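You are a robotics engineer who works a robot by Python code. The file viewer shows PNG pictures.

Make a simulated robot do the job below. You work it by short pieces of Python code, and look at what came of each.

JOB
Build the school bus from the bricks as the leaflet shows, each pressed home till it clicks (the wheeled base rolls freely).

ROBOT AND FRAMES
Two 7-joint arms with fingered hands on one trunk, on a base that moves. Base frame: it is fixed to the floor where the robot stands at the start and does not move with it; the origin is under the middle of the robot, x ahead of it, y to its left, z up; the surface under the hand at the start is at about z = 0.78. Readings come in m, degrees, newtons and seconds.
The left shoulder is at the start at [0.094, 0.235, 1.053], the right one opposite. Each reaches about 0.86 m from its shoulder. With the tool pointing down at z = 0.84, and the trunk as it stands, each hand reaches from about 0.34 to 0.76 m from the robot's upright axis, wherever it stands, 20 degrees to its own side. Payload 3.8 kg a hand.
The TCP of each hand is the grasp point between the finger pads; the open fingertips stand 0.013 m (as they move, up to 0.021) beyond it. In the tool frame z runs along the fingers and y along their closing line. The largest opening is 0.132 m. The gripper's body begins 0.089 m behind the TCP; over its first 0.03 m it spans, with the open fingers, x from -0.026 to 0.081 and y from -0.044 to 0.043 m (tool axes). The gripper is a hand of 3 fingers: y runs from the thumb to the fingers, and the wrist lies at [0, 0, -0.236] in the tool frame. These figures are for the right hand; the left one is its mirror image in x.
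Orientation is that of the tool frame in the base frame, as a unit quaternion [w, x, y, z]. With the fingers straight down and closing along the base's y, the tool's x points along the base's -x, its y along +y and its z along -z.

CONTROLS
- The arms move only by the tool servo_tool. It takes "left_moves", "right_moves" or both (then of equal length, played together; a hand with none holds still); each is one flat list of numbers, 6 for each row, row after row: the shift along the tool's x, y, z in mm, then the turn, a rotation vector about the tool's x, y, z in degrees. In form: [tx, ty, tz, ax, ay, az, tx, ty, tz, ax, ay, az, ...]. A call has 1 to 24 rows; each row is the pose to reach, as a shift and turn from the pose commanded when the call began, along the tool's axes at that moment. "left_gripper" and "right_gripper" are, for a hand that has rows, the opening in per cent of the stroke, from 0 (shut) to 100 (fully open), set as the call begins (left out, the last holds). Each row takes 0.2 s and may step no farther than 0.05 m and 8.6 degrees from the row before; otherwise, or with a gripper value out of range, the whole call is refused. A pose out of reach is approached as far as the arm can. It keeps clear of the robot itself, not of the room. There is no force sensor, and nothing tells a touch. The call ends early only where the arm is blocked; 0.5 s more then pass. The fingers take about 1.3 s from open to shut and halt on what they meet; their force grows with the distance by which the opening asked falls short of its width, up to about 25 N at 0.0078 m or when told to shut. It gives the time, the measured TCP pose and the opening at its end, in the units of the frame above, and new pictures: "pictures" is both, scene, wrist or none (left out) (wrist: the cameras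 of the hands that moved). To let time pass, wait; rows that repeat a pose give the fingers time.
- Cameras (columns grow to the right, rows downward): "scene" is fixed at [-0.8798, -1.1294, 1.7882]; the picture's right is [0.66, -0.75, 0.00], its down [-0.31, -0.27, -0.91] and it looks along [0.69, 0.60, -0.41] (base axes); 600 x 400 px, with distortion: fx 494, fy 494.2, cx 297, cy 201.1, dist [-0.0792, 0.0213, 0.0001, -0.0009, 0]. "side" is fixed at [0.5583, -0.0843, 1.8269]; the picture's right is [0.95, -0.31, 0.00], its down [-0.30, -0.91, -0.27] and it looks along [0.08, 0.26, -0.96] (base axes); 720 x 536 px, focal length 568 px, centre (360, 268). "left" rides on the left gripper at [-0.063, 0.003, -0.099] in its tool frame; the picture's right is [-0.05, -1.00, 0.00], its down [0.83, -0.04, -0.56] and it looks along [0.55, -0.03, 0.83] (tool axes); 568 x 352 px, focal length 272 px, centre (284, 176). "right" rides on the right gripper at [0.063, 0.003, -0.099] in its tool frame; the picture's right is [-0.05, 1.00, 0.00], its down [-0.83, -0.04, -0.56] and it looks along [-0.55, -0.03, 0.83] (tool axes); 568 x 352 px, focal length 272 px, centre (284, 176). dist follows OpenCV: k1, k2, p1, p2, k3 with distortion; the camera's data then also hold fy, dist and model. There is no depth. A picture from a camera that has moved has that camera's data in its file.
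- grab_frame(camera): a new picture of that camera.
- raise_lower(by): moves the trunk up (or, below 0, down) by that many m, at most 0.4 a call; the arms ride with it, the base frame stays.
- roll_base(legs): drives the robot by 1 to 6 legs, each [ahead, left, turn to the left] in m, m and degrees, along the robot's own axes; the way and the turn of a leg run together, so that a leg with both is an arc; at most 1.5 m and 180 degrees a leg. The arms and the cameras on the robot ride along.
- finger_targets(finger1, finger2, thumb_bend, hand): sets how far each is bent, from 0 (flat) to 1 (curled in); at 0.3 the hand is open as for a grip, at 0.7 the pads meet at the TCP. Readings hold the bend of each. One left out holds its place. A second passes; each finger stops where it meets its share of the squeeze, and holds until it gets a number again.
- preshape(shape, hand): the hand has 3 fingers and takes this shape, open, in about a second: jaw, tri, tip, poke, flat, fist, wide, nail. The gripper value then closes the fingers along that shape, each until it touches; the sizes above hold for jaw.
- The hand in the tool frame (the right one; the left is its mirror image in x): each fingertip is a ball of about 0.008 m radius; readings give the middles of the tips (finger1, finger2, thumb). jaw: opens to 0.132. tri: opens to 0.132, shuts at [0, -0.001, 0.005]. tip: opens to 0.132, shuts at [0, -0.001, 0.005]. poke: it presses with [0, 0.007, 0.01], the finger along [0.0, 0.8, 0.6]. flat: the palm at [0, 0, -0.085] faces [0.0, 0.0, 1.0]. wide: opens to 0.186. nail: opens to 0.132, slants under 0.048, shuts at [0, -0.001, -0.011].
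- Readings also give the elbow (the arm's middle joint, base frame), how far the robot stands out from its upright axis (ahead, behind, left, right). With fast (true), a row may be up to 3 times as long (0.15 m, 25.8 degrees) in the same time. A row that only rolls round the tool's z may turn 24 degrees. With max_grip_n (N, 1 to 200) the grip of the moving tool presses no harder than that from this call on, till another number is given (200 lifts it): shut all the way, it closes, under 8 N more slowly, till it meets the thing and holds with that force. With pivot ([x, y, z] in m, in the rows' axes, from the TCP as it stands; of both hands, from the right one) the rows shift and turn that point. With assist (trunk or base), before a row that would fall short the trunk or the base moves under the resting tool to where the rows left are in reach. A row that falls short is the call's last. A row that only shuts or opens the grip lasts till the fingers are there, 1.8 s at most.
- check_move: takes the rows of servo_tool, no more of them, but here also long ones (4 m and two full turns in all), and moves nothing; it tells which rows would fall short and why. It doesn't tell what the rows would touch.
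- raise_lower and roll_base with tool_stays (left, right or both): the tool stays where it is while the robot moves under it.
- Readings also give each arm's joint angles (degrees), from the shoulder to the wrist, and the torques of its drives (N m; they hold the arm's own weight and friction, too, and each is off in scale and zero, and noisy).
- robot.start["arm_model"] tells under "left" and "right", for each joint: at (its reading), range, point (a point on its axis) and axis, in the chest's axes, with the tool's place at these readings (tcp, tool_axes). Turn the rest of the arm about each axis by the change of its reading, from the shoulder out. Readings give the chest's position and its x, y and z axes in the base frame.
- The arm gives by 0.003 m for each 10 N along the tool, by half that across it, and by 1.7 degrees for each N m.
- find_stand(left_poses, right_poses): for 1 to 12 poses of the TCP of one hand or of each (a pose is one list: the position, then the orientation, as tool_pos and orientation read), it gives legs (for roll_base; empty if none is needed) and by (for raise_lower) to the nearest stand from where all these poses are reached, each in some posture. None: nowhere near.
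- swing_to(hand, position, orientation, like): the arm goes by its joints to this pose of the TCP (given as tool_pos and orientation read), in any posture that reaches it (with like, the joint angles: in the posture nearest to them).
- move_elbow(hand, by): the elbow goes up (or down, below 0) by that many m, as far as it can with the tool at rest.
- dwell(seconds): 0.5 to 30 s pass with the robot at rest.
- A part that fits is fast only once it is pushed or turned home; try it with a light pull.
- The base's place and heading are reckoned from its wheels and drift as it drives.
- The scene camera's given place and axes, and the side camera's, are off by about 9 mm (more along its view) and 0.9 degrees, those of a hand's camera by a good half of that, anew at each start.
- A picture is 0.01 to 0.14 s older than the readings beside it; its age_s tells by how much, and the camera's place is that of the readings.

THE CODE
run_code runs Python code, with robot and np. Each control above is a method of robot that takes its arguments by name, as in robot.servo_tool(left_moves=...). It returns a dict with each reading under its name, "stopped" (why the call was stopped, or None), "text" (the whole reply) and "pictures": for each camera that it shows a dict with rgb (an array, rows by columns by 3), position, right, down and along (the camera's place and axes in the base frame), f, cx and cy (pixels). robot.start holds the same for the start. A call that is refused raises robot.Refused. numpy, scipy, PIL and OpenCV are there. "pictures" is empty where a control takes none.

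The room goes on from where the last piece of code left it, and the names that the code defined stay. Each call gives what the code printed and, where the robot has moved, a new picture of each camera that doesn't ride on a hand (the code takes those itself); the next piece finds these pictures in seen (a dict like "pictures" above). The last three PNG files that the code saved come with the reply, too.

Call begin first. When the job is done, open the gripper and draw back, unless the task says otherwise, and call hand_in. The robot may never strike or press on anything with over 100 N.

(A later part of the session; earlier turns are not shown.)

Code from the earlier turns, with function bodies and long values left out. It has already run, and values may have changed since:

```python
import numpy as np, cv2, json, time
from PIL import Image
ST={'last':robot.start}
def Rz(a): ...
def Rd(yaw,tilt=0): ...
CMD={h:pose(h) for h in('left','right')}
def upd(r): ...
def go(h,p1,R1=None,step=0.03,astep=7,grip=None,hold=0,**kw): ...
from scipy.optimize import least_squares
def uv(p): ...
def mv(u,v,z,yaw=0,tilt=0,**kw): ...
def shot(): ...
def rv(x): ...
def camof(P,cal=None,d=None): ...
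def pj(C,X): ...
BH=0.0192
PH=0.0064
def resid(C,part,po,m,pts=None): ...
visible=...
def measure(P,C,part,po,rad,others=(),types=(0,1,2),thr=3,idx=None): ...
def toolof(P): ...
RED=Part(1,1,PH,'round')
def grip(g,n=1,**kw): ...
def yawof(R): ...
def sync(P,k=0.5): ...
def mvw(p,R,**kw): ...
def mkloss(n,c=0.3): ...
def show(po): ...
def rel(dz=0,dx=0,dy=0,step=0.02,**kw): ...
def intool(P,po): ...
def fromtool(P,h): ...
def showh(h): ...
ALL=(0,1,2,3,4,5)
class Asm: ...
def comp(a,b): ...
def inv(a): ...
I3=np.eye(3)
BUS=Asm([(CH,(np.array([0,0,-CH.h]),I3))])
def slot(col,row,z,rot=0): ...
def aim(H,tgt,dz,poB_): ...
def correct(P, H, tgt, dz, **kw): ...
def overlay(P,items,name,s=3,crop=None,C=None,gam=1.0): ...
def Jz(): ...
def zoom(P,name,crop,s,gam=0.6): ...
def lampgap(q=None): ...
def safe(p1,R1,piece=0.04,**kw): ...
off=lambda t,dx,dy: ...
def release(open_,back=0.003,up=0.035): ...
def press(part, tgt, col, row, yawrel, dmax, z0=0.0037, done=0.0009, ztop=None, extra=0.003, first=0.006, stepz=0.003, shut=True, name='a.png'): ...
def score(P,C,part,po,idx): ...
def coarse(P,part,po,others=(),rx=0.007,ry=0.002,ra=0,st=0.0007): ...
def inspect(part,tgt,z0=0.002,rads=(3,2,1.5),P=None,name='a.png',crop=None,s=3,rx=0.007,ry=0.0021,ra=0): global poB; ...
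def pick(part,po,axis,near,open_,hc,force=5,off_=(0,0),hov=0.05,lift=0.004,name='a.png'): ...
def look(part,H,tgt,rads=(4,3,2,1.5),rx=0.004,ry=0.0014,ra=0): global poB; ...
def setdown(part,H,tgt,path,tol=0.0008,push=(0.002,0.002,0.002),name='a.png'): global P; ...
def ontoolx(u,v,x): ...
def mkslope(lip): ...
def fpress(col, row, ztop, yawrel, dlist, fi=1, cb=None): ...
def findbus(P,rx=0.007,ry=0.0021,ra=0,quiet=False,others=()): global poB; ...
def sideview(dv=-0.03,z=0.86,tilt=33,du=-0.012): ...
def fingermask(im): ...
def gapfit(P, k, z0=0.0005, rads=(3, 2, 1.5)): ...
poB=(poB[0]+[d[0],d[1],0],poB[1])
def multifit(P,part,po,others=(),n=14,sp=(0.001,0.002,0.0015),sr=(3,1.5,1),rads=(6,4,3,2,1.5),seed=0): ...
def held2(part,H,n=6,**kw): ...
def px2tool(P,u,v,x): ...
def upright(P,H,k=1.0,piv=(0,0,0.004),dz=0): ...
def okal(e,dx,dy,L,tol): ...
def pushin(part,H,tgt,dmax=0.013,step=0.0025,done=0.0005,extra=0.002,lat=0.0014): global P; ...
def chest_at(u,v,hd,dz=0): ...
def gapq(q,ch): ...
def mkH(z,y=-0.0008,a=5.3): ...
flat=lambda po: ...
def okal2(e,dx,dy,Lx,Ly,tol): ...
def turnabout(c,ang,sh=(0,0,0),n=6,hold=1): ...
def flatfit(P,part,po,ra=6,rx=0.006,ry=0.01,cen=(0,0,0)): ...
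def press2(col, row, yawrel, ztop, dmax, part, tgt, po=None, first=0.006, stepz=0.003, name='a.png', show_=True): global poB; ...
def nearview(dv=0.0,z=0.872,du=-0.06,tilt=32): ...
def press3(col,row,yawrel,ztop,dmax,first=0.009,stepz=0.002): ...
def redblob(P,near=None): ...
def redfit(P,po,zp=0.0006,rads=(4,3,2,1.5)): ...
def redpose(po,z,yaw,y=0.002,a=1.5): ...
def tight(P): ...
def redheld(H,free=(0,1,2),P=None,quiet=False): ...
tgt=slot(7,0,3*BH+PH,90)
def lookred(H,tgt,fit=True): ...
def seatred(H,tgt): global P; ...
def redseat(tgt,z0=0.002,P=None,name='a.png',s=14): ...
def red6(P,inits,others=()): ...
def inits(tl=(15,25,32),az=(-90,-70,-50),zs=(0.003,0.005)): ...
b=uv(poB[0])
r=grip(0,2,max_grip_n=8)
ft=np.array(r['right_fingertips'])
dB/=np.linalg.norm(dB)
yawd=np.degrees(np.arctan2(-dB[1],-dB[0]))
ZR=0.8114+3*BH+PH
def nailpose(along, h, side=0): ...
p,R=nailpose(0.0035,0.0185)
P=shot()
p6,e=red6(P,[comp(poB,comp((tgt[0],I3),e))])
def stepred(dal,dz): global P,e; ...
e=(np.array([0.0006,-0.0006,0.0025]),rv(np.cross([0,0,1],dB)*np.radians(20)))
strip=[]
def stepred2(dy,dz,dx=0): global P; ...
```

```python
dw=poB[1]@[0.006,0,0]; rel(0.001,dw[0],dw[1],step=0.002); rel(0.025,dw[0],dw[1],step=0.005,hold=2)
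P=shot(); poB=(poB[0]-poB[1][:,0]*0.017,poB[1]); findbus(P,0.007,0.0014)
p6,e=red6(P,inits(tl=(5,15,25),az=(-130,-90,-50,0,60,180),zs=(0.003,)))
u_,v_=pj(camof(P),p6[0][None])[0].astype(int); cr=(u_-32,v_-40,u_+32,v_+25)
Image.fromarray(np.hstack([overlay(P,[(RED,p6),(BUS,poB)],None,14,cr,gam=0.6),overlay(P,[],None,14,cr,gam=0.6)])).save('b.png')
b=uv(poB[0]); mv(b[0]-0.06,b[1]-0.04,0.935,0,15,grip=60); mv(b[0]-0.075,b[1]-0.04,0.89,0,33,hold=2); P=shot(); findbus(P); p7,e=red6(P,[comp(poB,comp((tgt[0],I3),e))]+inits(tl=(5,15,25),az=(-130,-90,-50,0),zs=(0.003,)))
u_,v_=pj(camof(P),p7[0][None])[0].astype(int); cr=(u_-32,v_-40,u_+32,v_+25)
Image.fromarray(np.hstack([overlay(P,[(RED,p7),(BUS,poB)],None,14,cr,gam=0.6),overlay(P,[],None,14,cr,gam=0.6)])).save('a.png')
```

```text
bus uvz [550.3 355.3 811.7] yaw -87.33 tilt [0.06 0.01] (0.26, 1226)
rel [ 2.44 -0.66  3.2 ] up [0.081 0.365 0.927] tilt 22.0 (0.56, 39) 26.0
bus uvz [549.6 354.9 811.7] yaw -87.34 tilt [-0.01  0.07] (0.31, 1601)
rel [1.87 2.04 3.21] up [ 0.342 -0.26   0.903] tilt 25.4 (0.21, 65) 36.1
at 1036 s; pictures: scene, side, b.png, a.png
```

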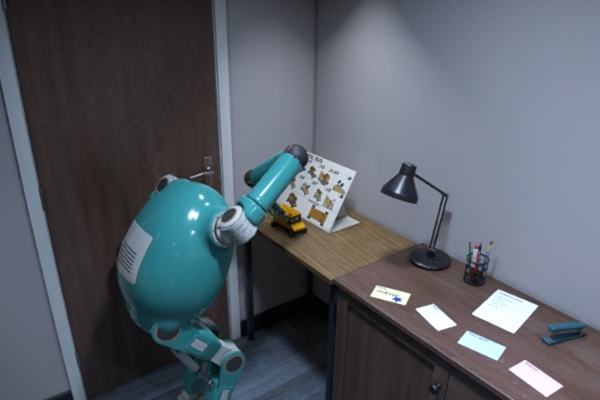

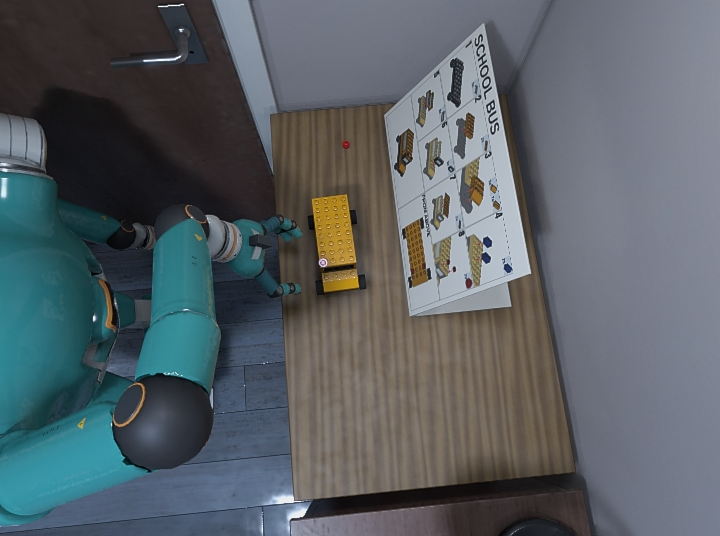

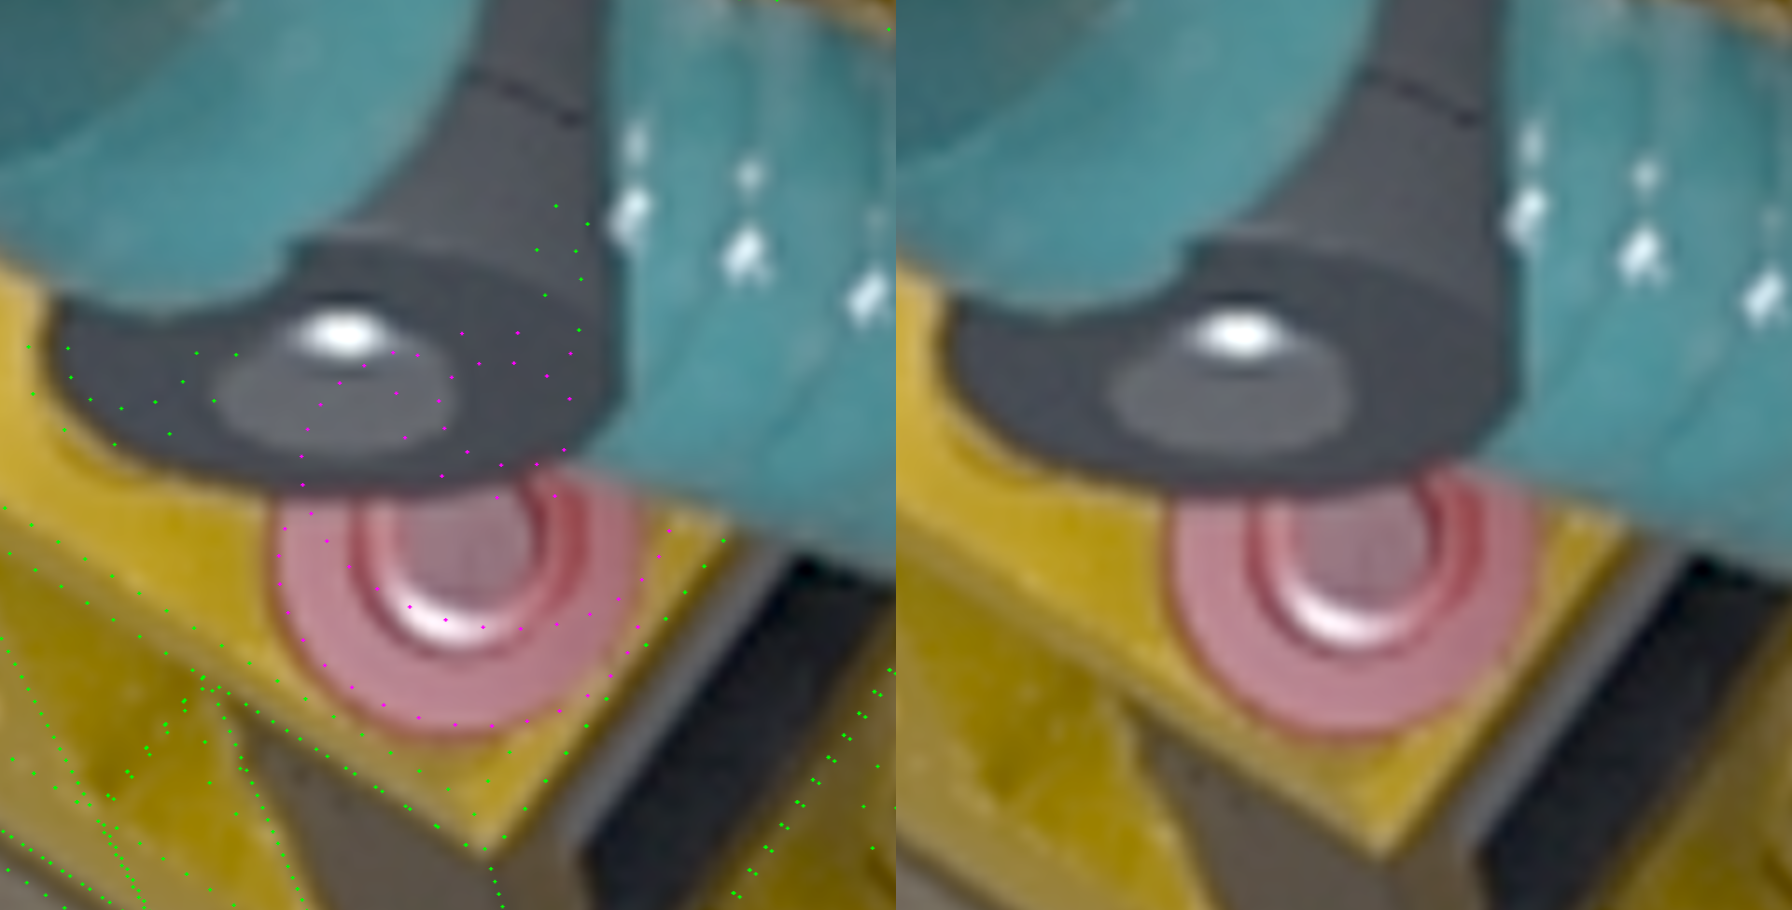

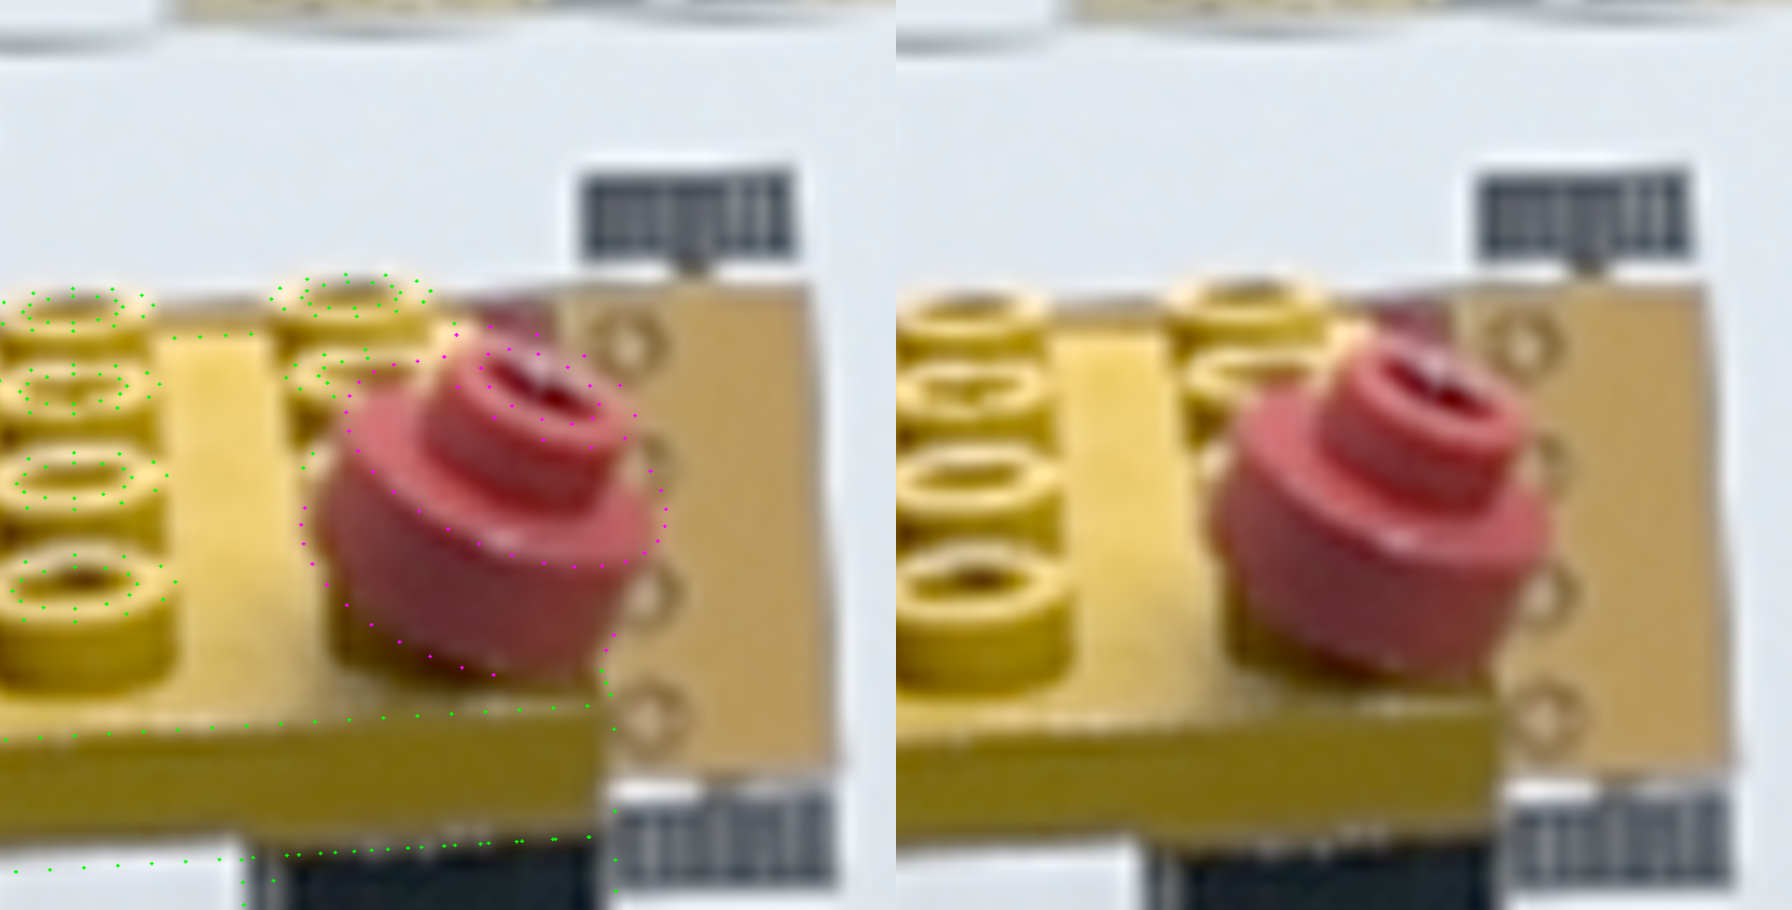

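```python
Ps,Bs=P,poB
def joint(views,e,rads=(3,2,1.5)):
    x=np.zeros(5); mk=lambda B,x:comp(B,(tgt[0]+e[0]+x[:3],rv([x[3],x[4],0])@e[1]))
    for rad in rads:
        ms=[measure(P_,camof(P_),RED,mk(B,x),rad,[]) for P_,B in views]
        x=least_squares(lambda x:np.concatenate([resid(camof(P_),RED,mk(B,x),m)*m['w'] for (P_,B),m in zip(views,ms)]+[0.3*x/[.003,.003,.003,.2,.2]]),x,loss=mkloss(5),x_scale=[1e-3]*3+[1e-2]*2).x
    e2=(e[0]+x[:3],rv([x[3],x[4],0])@e[1]); print('joint',(e2[0]*1000).round(2),e2[1][:,2].round(3),'tilt %.1f'%np.degrees(np.arccos(e2[1][2,2])),[(round(float(np.median(np.abs(resid(camof(P_),RED,mk(B,x),m)))),2),len(m['w'])) for (P_,B),m in zip(views,ms)]); return e2
b=uv(poB[0]); mv(b[0]-0.075,b[1]-0.04,0.94,0,15); upd(robot.preshape(shape='nail',hand='right')); grip(22,2,max_grip_n=4)
def grasp(e,back,tiltk=1.0):
    up=e[1][:,2]; az=np.degrees(np.arctan2(up[1],up[0])); t=np.arccos(up[2])*tiltk; d=np.array([np.cos(np.radians(az)),np.sin(np.radians(az)),0])
    Rr=rv(np.cross([0,0,1],d)*t)@Rz(az+90); w=comp((poB[0],Rz(yawof(poB[1]))),(tgt[0]+e[0],Rr))
    return comp(w,inv(mkH(-0.003+back,0.0016,1.0)))
e=(np.array([0.0018,0.0005,0.003]),e[1]); p,R=grasp(e,0.022); print(uv(p),uv(R[:,1]),uv(R[:,2]))
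mvw(p+[0,0,0.025],R,step=0.02); mvw(p,R,step=0.01,hold=2); P=shot(); sync(P,0.7); findbus(P); tight(P)
p6,e1=red6(P,[comp(poB,comp((tgt[0],I3),(e[0]+dd,e[1]))) for dd in ([0,0,0],[0,0.001,0],[0,-0.001,0],[0.001,0,0])])
e=joint([(Ps,Bs),(P,poB)],e1,rads=(4,3,2,1.5)); p6=comp(poB,comp((tgt[0],I3),e)); print(showh(intool(P,p6)))
overlay(P,[(RED,p6),(BUS,poB)],'a.png',7,(180,90,400,270),gam=0.6)
```

```text
[0.5225 0.3039 0.895 ] [0.5084 0.7372 0.445 ] [ 0.2526  0.3663 -0.8955]
bus uvz [549.6 355.  811.6] yaw -87.33 tilt [ 0.04 -0.04] (0.23, 1463)
rel [2.01 0.09 3.02] up [ 0.33  -0.185  0.926] tilt 22.2 (0.27, 64) 26.8
joint [ 1.97 -0.12  3.37] [ 0.329 -0.192  0.925] tilt 22.4 [(0.45, 64), (0.3, 63)]
in tool [-0.    1.52 18.48] up [-2.77  4.26] xaxis [-0.574  -0.8182 -0.0332]
at 1043 s; pictures: scene, side, a.png
```

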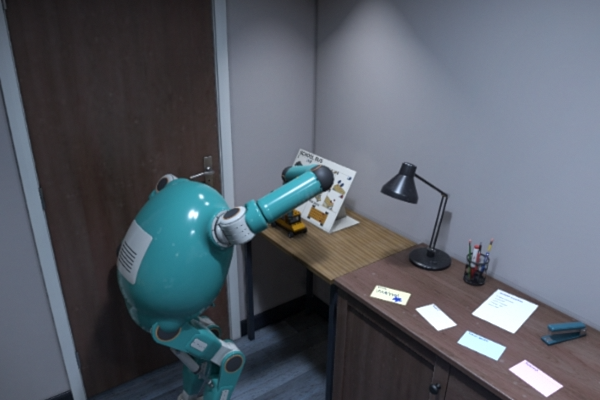

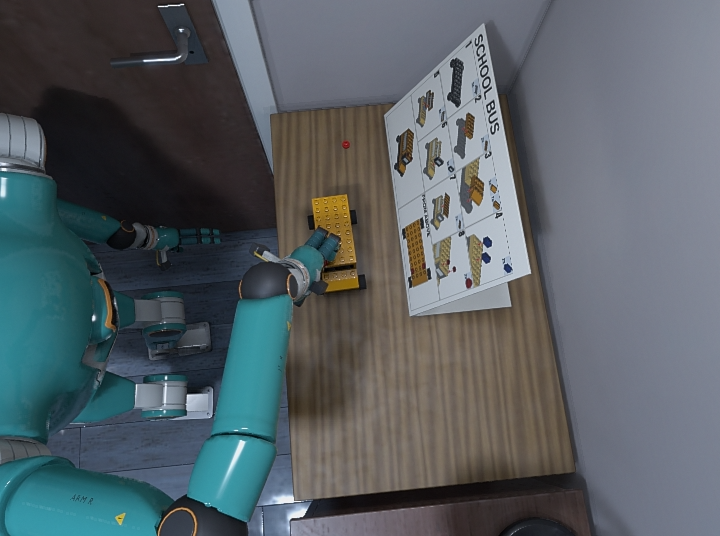

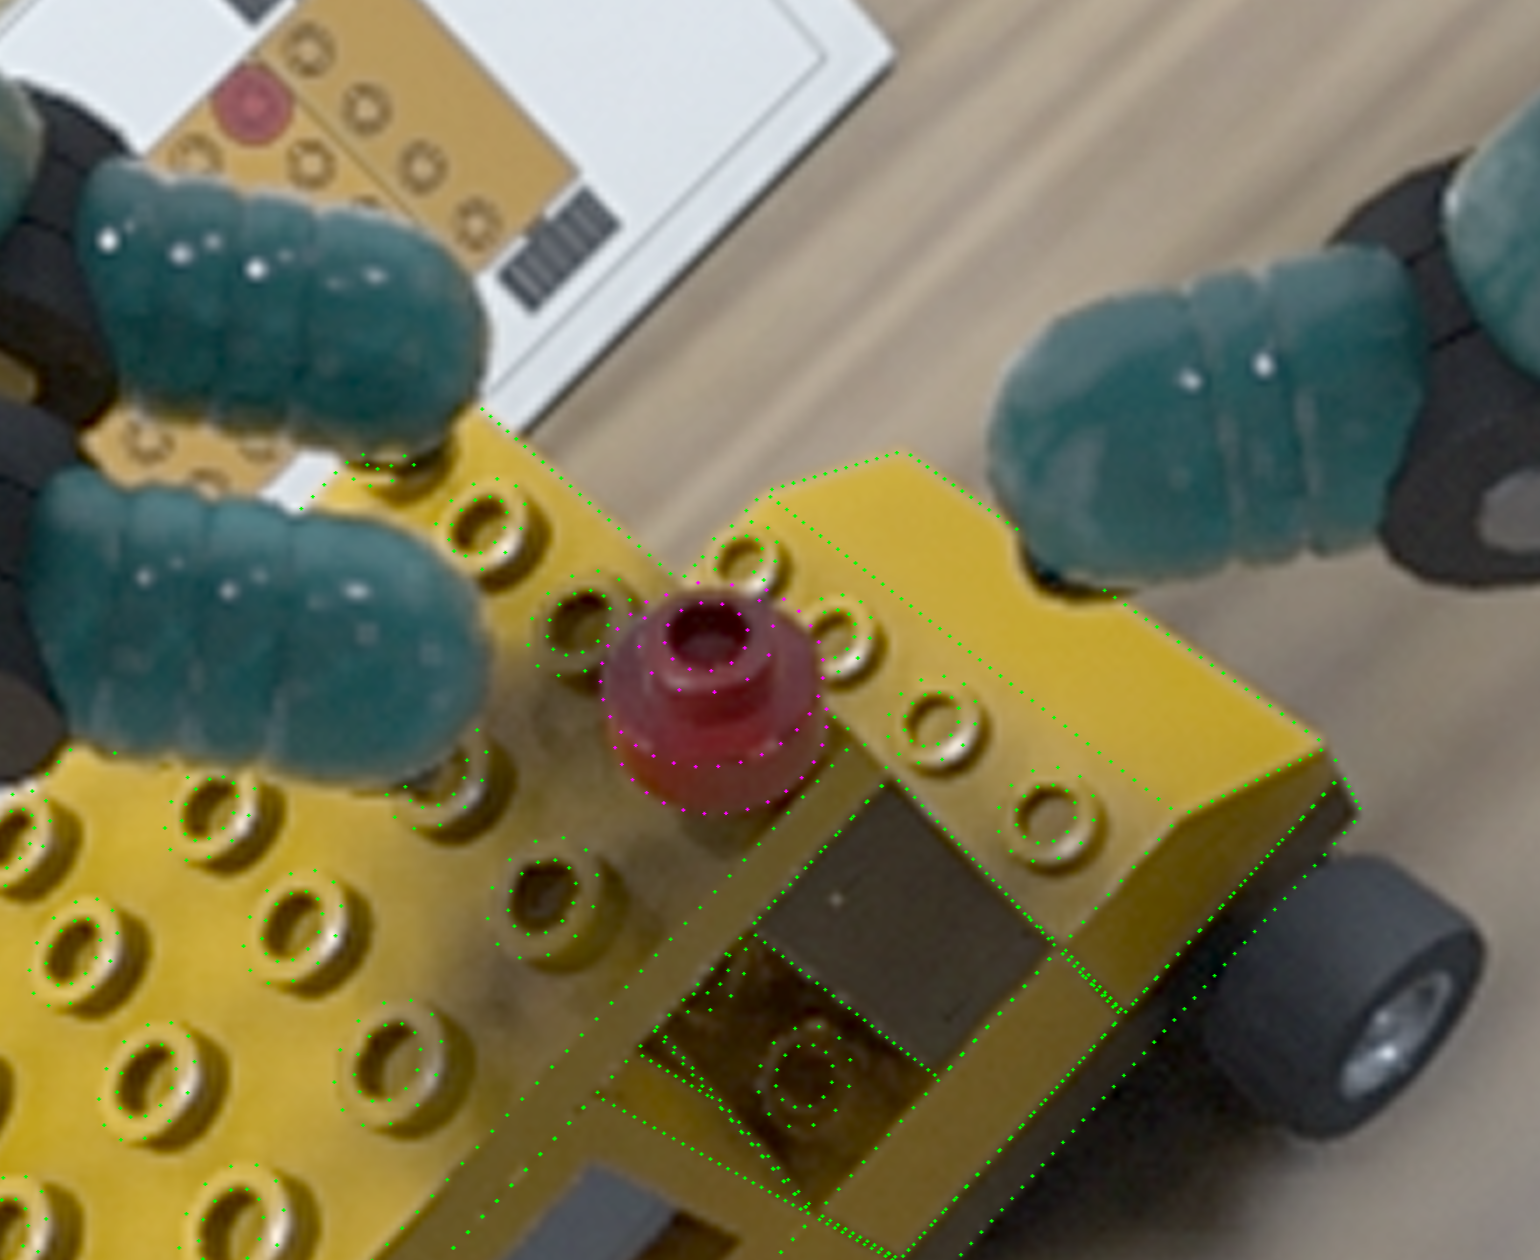

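```python
def grasp(e,back):
    up=e[1][:,2]; az=np.degrees(np.arctan2(up[1],up[0])); t=np.arccos(up[2]); d=np.array([np.cos(np.radians(az)),np.sin(np.radians(az)),0])
    Rr=rv(np.cross([0,0,1],d)*t)@Rz(az+90); w=comp((poB[0],Rz(yawof(poB[1]))),(tgt[0]+e[0],Rr)); h=mkH(-0.0032+back,0.0007,1.0)
    return comp(w,inv((h[0]+[-0.0006,0,0],h[1])))
def goby(p1,R1):
    tp,tR=toolof(P); p0,R0=CMD['right']; return go('right',p0+(p1-tp),R1@tR.T@R0,step=0.005,hold=2)
grip(17,1)
for back in (0.008,0.0,0.0):
    goby(*grasp(e,back)); P=shot(); findbus(P,0.003,0.0014); h=intool(P,comp(poB,comp((tgt[0],I3),e))); print(showh(h))
    if back==0 and np.linalg.norm(h[0]-[-0.0006,0.0007,-0.0032])<0.0007: break
overlay(P,[(RED,fromtool(P,h))],'b.png',8,(200,90,370,220),gam=0.6)
r=grip(0,2,max_grip_n=4); H=(np.array([-0.0008,0.0009,-0.0028]),mkH(0,0,1.0)[1]); P,po,H=redheld(H); print(r['right_fingertips'])
overlay(P,[(RED,po)],'a.png',8,(200,90,370,220),gam=0.6)
```

```text
bus uvz [550.2 354.8 811.6] yaw -87.27 tilt [0.05 0.01] (0.25, 1569)
in tool [-1.35  0.83  5.16] up [0.05 1.02] xaxis [-0.4786 -0.8779 -0.016 ]
bus uvz [549.8 354.2 812.1] yaw -87.29 tilt [0.1 0. ] (0.24, 1499)
in tool [-0.64  0.53 -3.29] up [0.02 1.02] xaxis [-0.4791 -0.8776 -0.0158]
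w 0.0066 [ 0.42  1.67 -3.17] [-0.  1.] (0.37, 39) 25.3 z 101.1 tcp 97.5 give 1.6
[[0.0125, 0.009, -0.0112], [-0.0121, 0.0097, -0.0106], [0.0005, -0.0124, -0.0128]]
at 1048 s; pictures: scene, side, b.png, a.png
```

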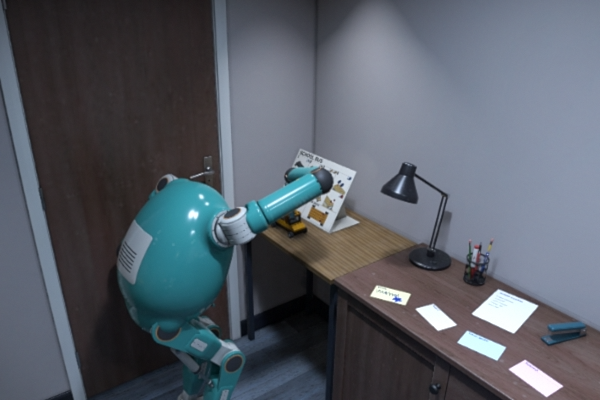

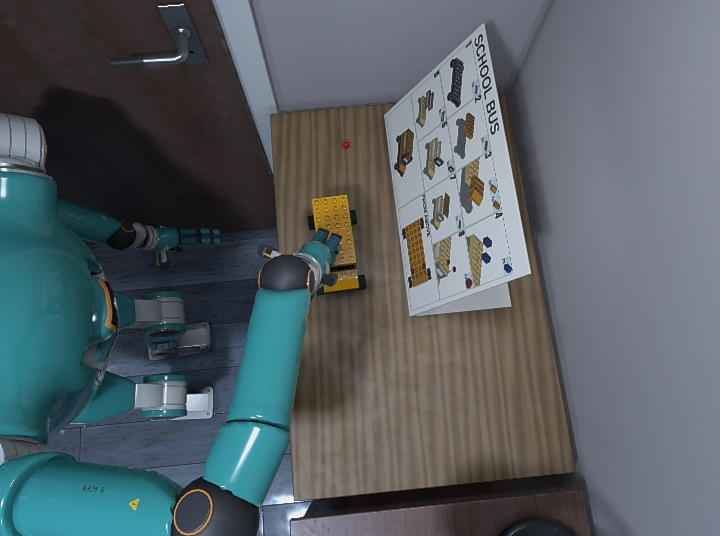

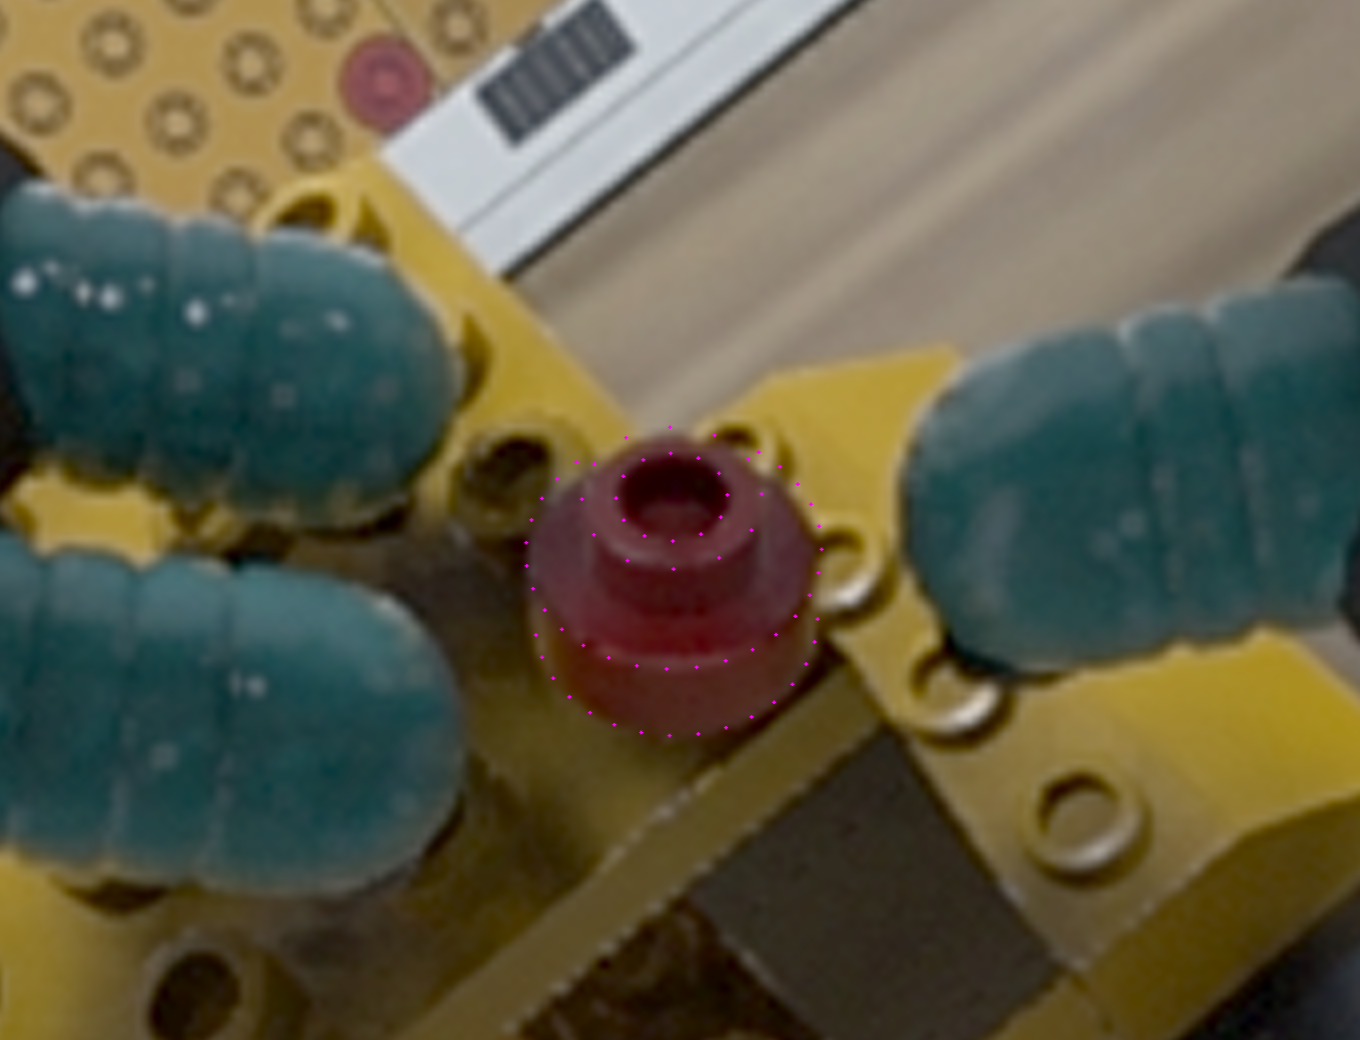

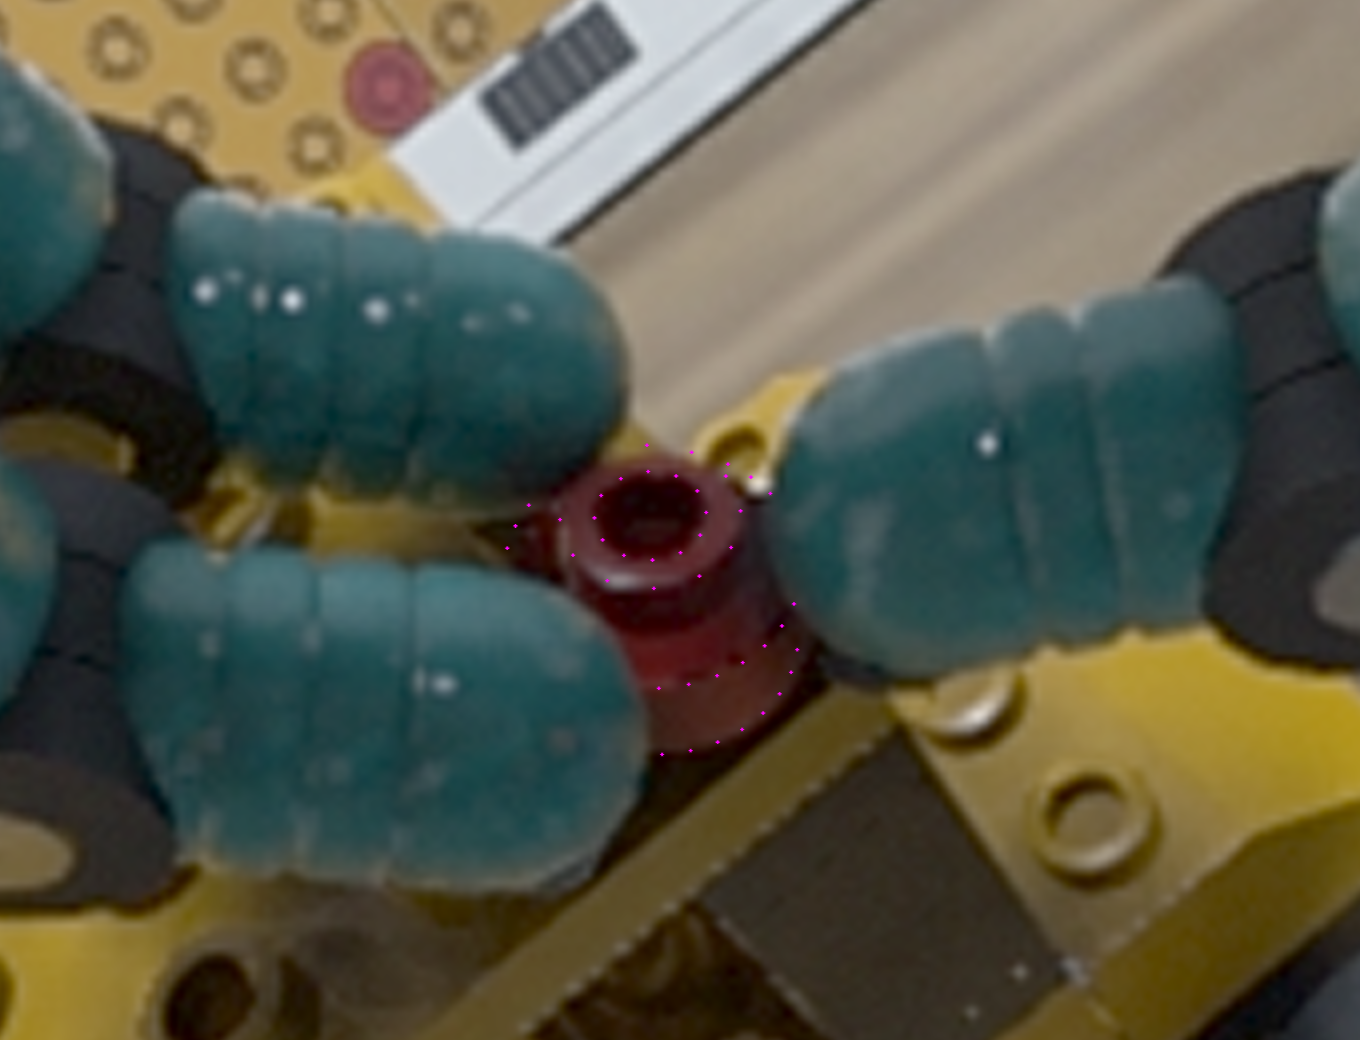

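```python
p,R=CMD['right']; go('right',p-R[:,2]*0.005+[0,0,0.002],R,step=0.002); rel(0.012,step=0.004,hold=1); P,po,H=redheld(H)
tgt=slot(7,0,3*BH+PH,0); H=(np.array([-0.0008,H[0][1],-0.0015]),mkH(0,0,1.0)[1])
p,R=aim(H,tgt,0.022,poB); print(uv(p),uv(R[:,1])); mvw(p,R,step=0.01,astep=5,hold=2)
P,po,H2=redheld(H); P,po,H3=redheld(H,ALL,P=P); overlay(P,[(RED,fromtool(P,H))],'b.png',16,(255,130,315,195),gam=0.5)
P,po,e=lookred(H,tgt); sync(P,0.7)
overlay(P,[(RED,po),(BUS,poB)],'a.png',4,(110,40,460,340),gam=0.6)
```

```text
w 0.0059 [ 1.04  1.98 -2.98] [-0.  1.] (0.45, 40) 25.7 z 117.9 tcp 114.4 give -0.2
[0.5257 0.3138 0.8965] [0.9987 0.0473 0.0175]
w 0.0059 [ 0.04  1.88 -1.58] [-0.  1.] (0.36, 36) 24.3 z 118.8 tcp 117.2 give 0.3
w 0.0059 [-0.    1.74 -1.27] [-1.3  1.6] (0.4, 36) 25.0 z 118.5 tcp 117.2 give 0.3
err [-0.54  0.43 22.87] fit in hand [-0.03  1.88 -1.49] (0.31, 36) | bus uvz [549.3 352.7 811.5] yaw -87.69 tilt [0.01 0.  ] give 0.3 w 0.0059
at 1053 s; pictures: scene, side, b.png, a.png
```

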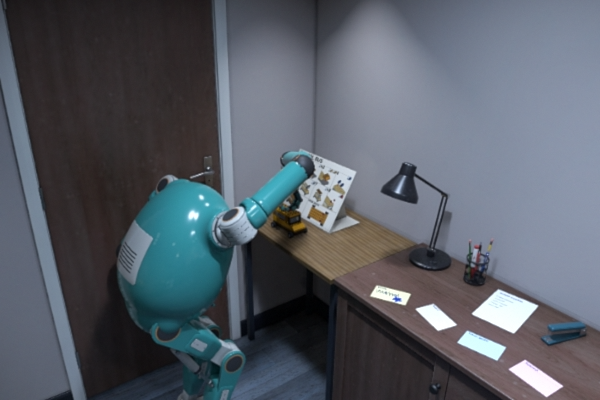

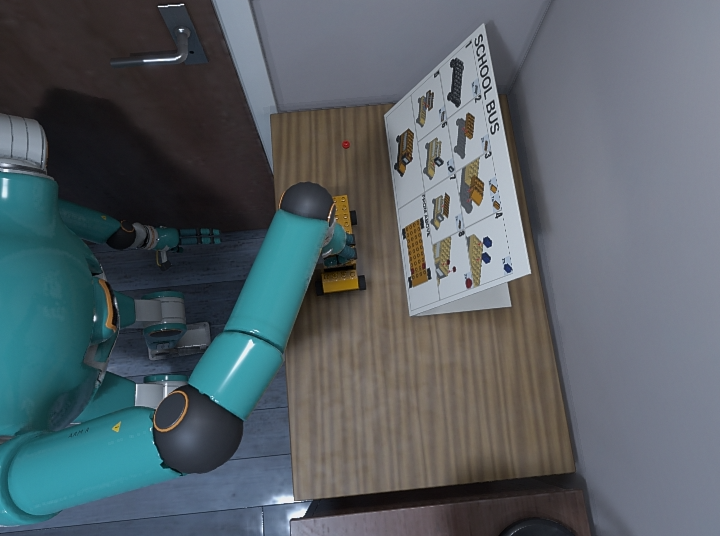

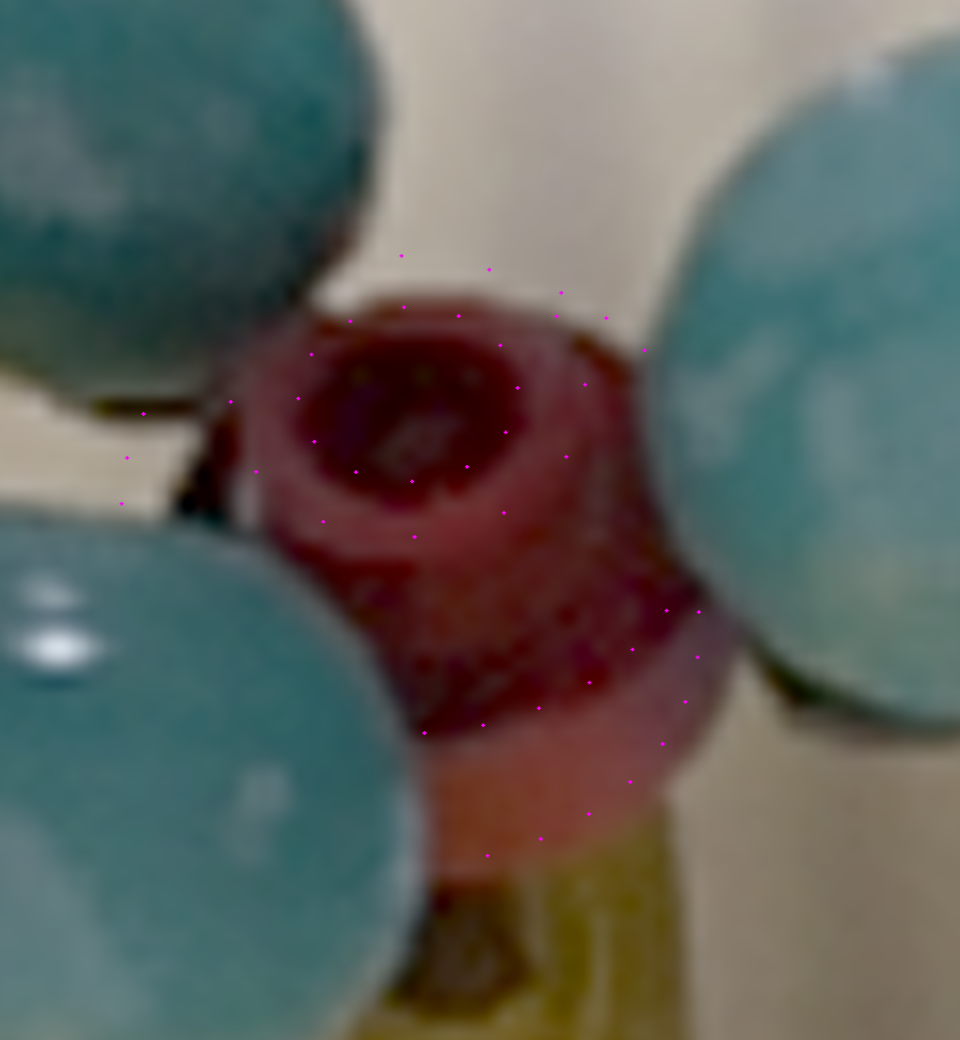

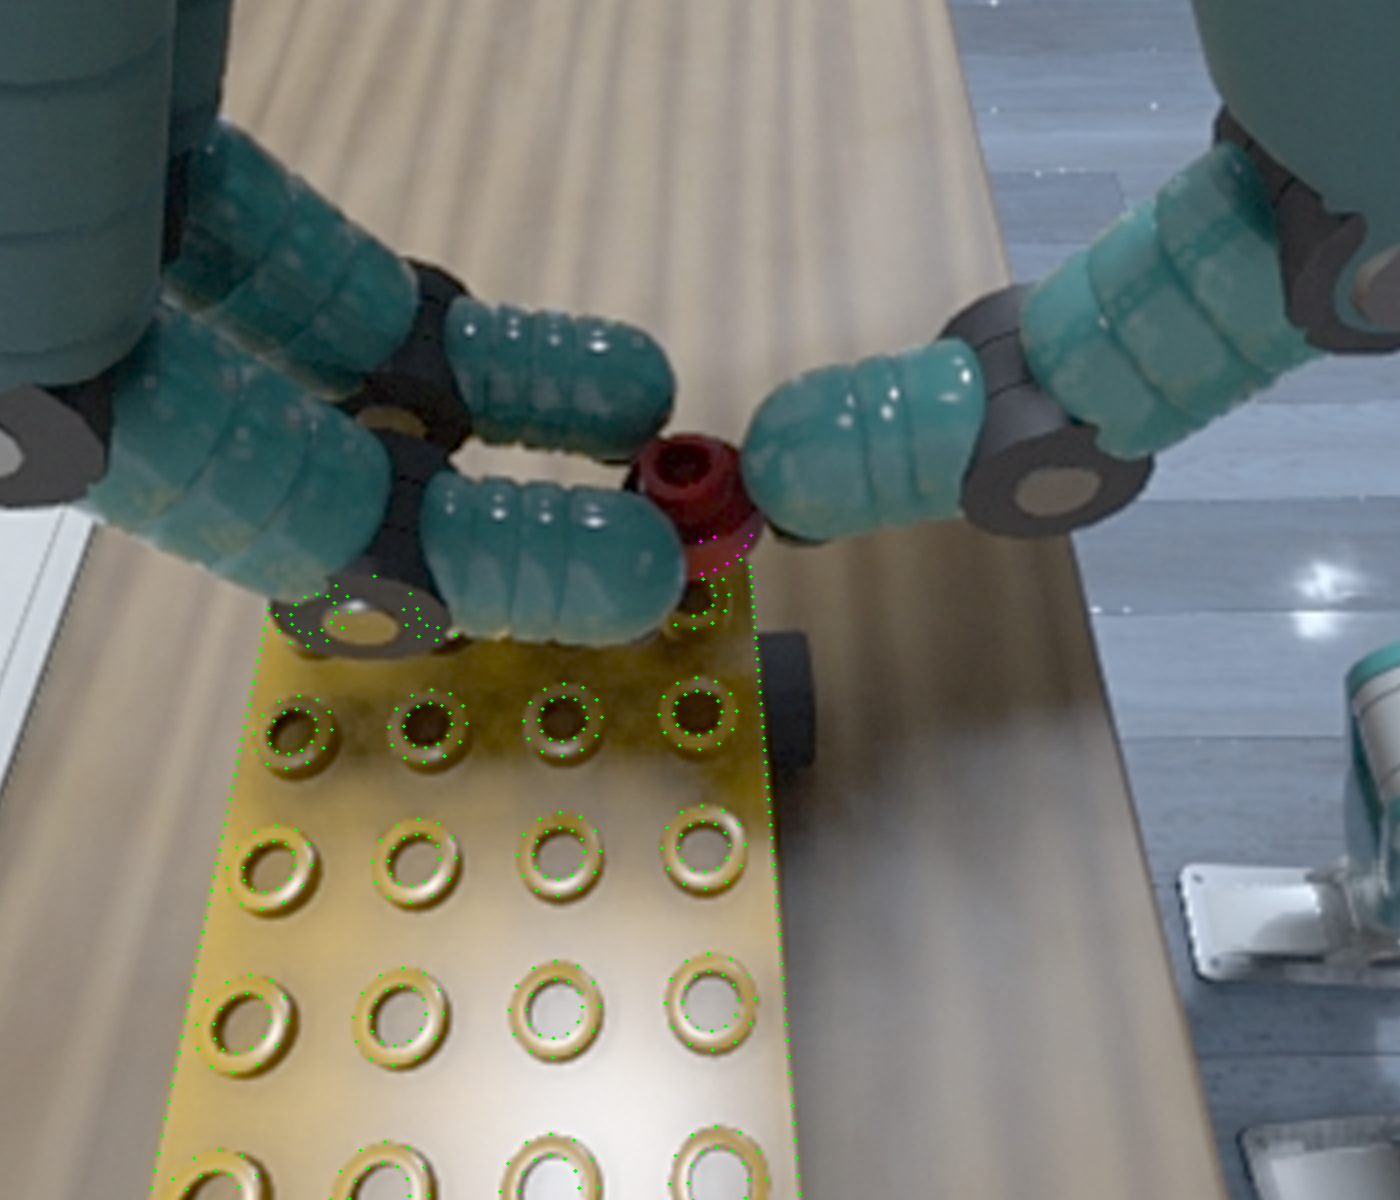

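```python
def redhand(P,x0=-0.0008,sx=0.0002,name=None,starts=None):
    tight(P); C=camof(P); best=None
    mk=lambda x:fromtool(P,(x[:3],rv([x[3],x[4],0])@mkH(0,0,0)[1]))
    for st in starts or [(y,z,a) for y in (0.0,0.0015) for z in (-0.0015,0.0,0.001) for a in (0,8,15)]:
        x=np.array([x0,st[0],st[1],np.radians(st[2]),0])
        try:
            for rad in (3,2,1.5):
                m=measure(P,C,RED,mk(x),rad,[])
                x=least_squares(lambda x:np.r_[resid(C,RED,mk(x),m)*m['w'],0.3*(x[0]-x0)/sx,0.3*x[3:]/[0.3,0.1]],x,loss=mkloss(3),x_scale=[1e-3]*3+[1e-2]*2).x
        except Exception as ex: continue
        s=score(P,C,RED,mk(x),visible(P,C,RED,mk(x)))
        if best is None or s>best[0]: best=(s,x,np.median(np.abs(resid(C,RED,mk(x),m))),len(m['w']))
    s,x,rs,n=best; H=intool(P,mk(x)); print(showh(H),round(rs,2),n,round(s,1),'w',ST['last']['right_width'])
    return H,overlay(P,[(RED,mk(x))],name,14,(255,130,315,195),gam=0.5)
H,a=redhand(P); upd(robot.dwell(seconds=2)); P=shot(); H,b_=redhand(P); Image.fromarray(np.hstack([a,b_])).save('a.png')
```

```text
in tool [-0.85  1.    0.3 ] up [-2.76  5.53] xaxis [-0.9988 -0.0023  0.0482] 0.28 40 23.9 w 0.0059
in tool [-0.83  0.66 -0.26] up [-0.64  2.2 ] xaxis [-0.9999 -0.0002  0.0112] 0.23 39 28.3 w 0.0059
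at 1055 s; pictures: scene, side, a.png
```

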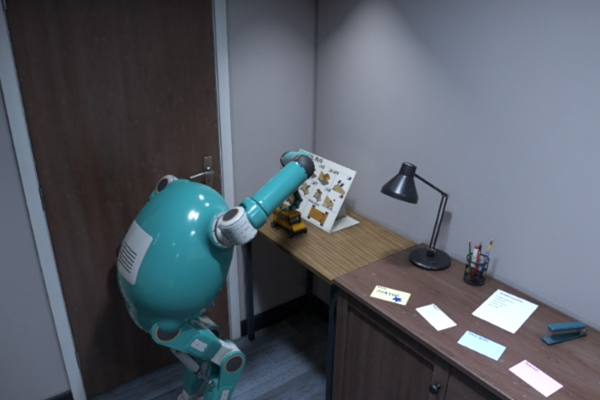

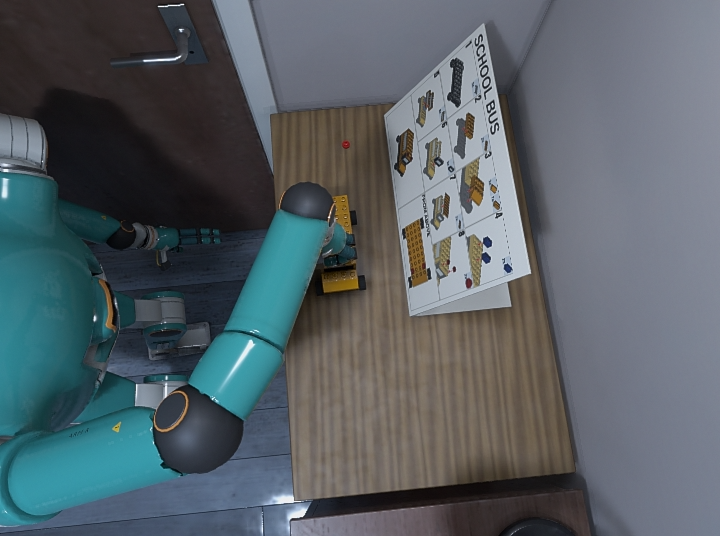

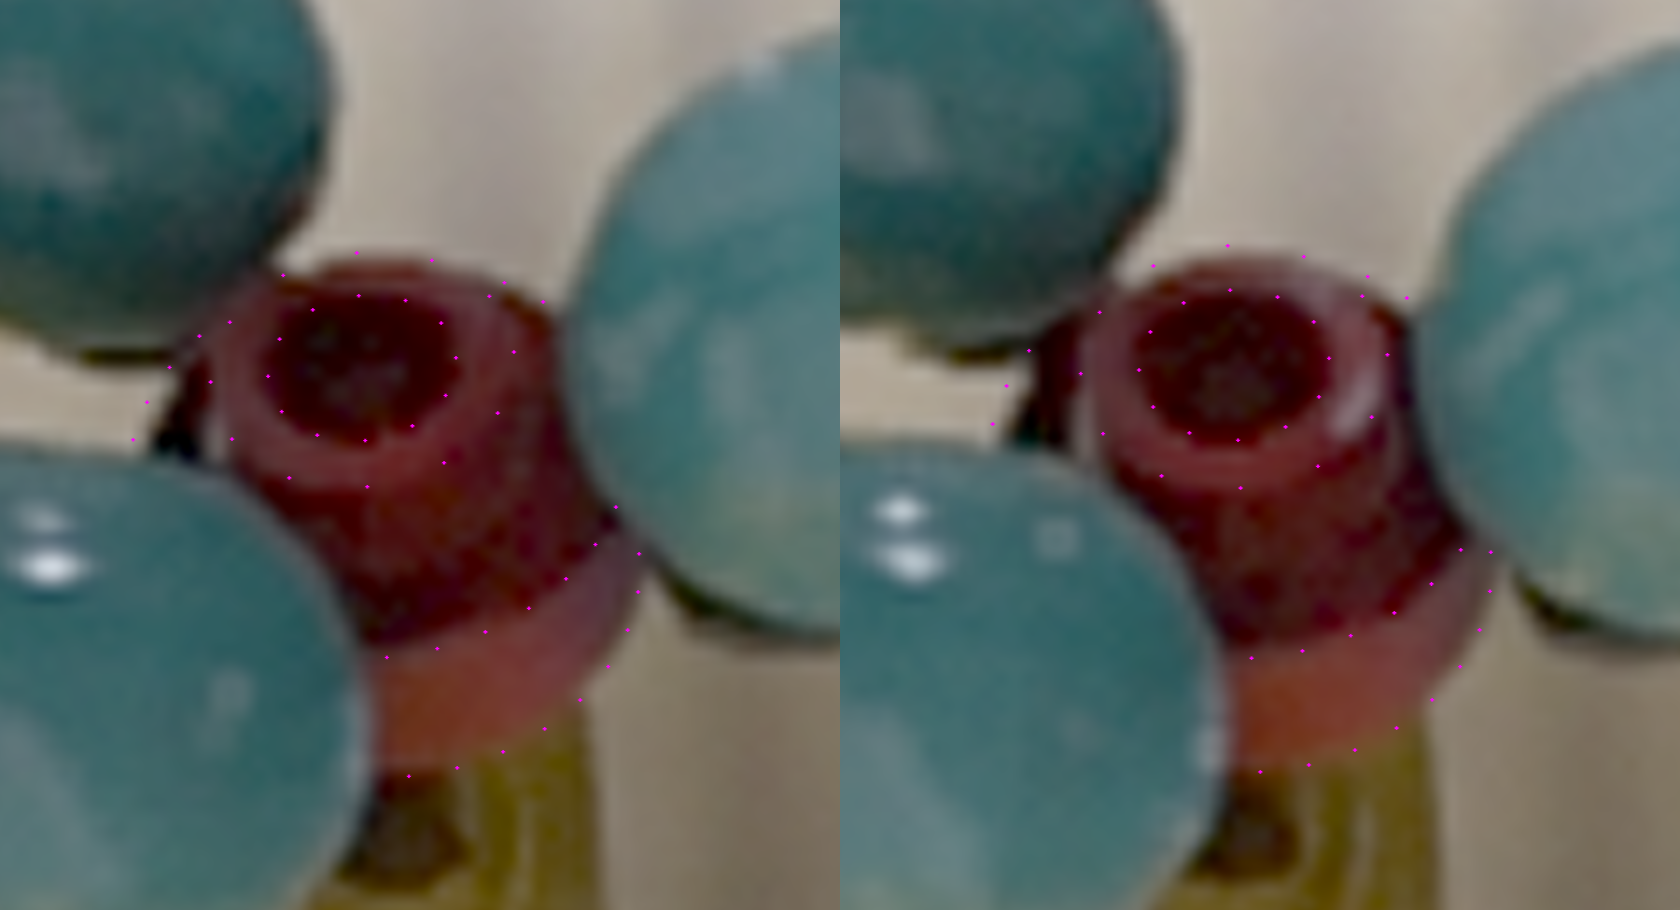

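```python
P=shot(); H1,img=redhand(P,name='h.png')
H=(H1[0],mkH(0,0,2)[1])
P,po,e=lookred(H,tgt)
correct(P,H,tgt,0.012); P,po,e=lookred(H,tgt)
correct(P,H,tgt,0.008); P,po,e=lookred(H,tgt)
P=shot(); H1,img=redhand(P,name='h2.png')
Image.fromarray(P['rgb']).resize((1136,704)).save('f.png')
```

```text
in tool [-0.87  0.69 -0.03] up [-1.22  2.03] xaxis [-0.9998 -0.0004  0.0213] 0.2 39 26.8 w 0.0059
err [-0.52 -0.89 21.07] fit in hand [-1.03  0.69 -0.03] (0.25, 41) | bus uvz [549.3 352.7 811.5] yaw -87.72 tilt [ 0.02 -0.  ] give -0.2 w 0.0059
err [-0.38 -0.77 12.41] fit in hand [-0.99  0.65 -0.04] (0.24, 42) | bus uvz [549.4 352.9 811.6] yaw -87.65 tilt [ 0.01 -0.  ] give 0.4 w 0.0059
err [0.31 0.04 7.4 ] fit in hand [-0.98  0.6  -0.04] (0.3, 40) | bus uvz [550.1 353.8 810.7] yaw -87.65 tilt [0.01 0.  ] give -1.1 w 0.0059
in tool [-0.86  0.51  0.48] up [-2.94  2.64] xaxis [-0.9987 -0.0012  0.0513] 0.35 41 24.3 w 0.0059
at 1057 s; pictures: scene, side, h.png, h2.png, f.png
```

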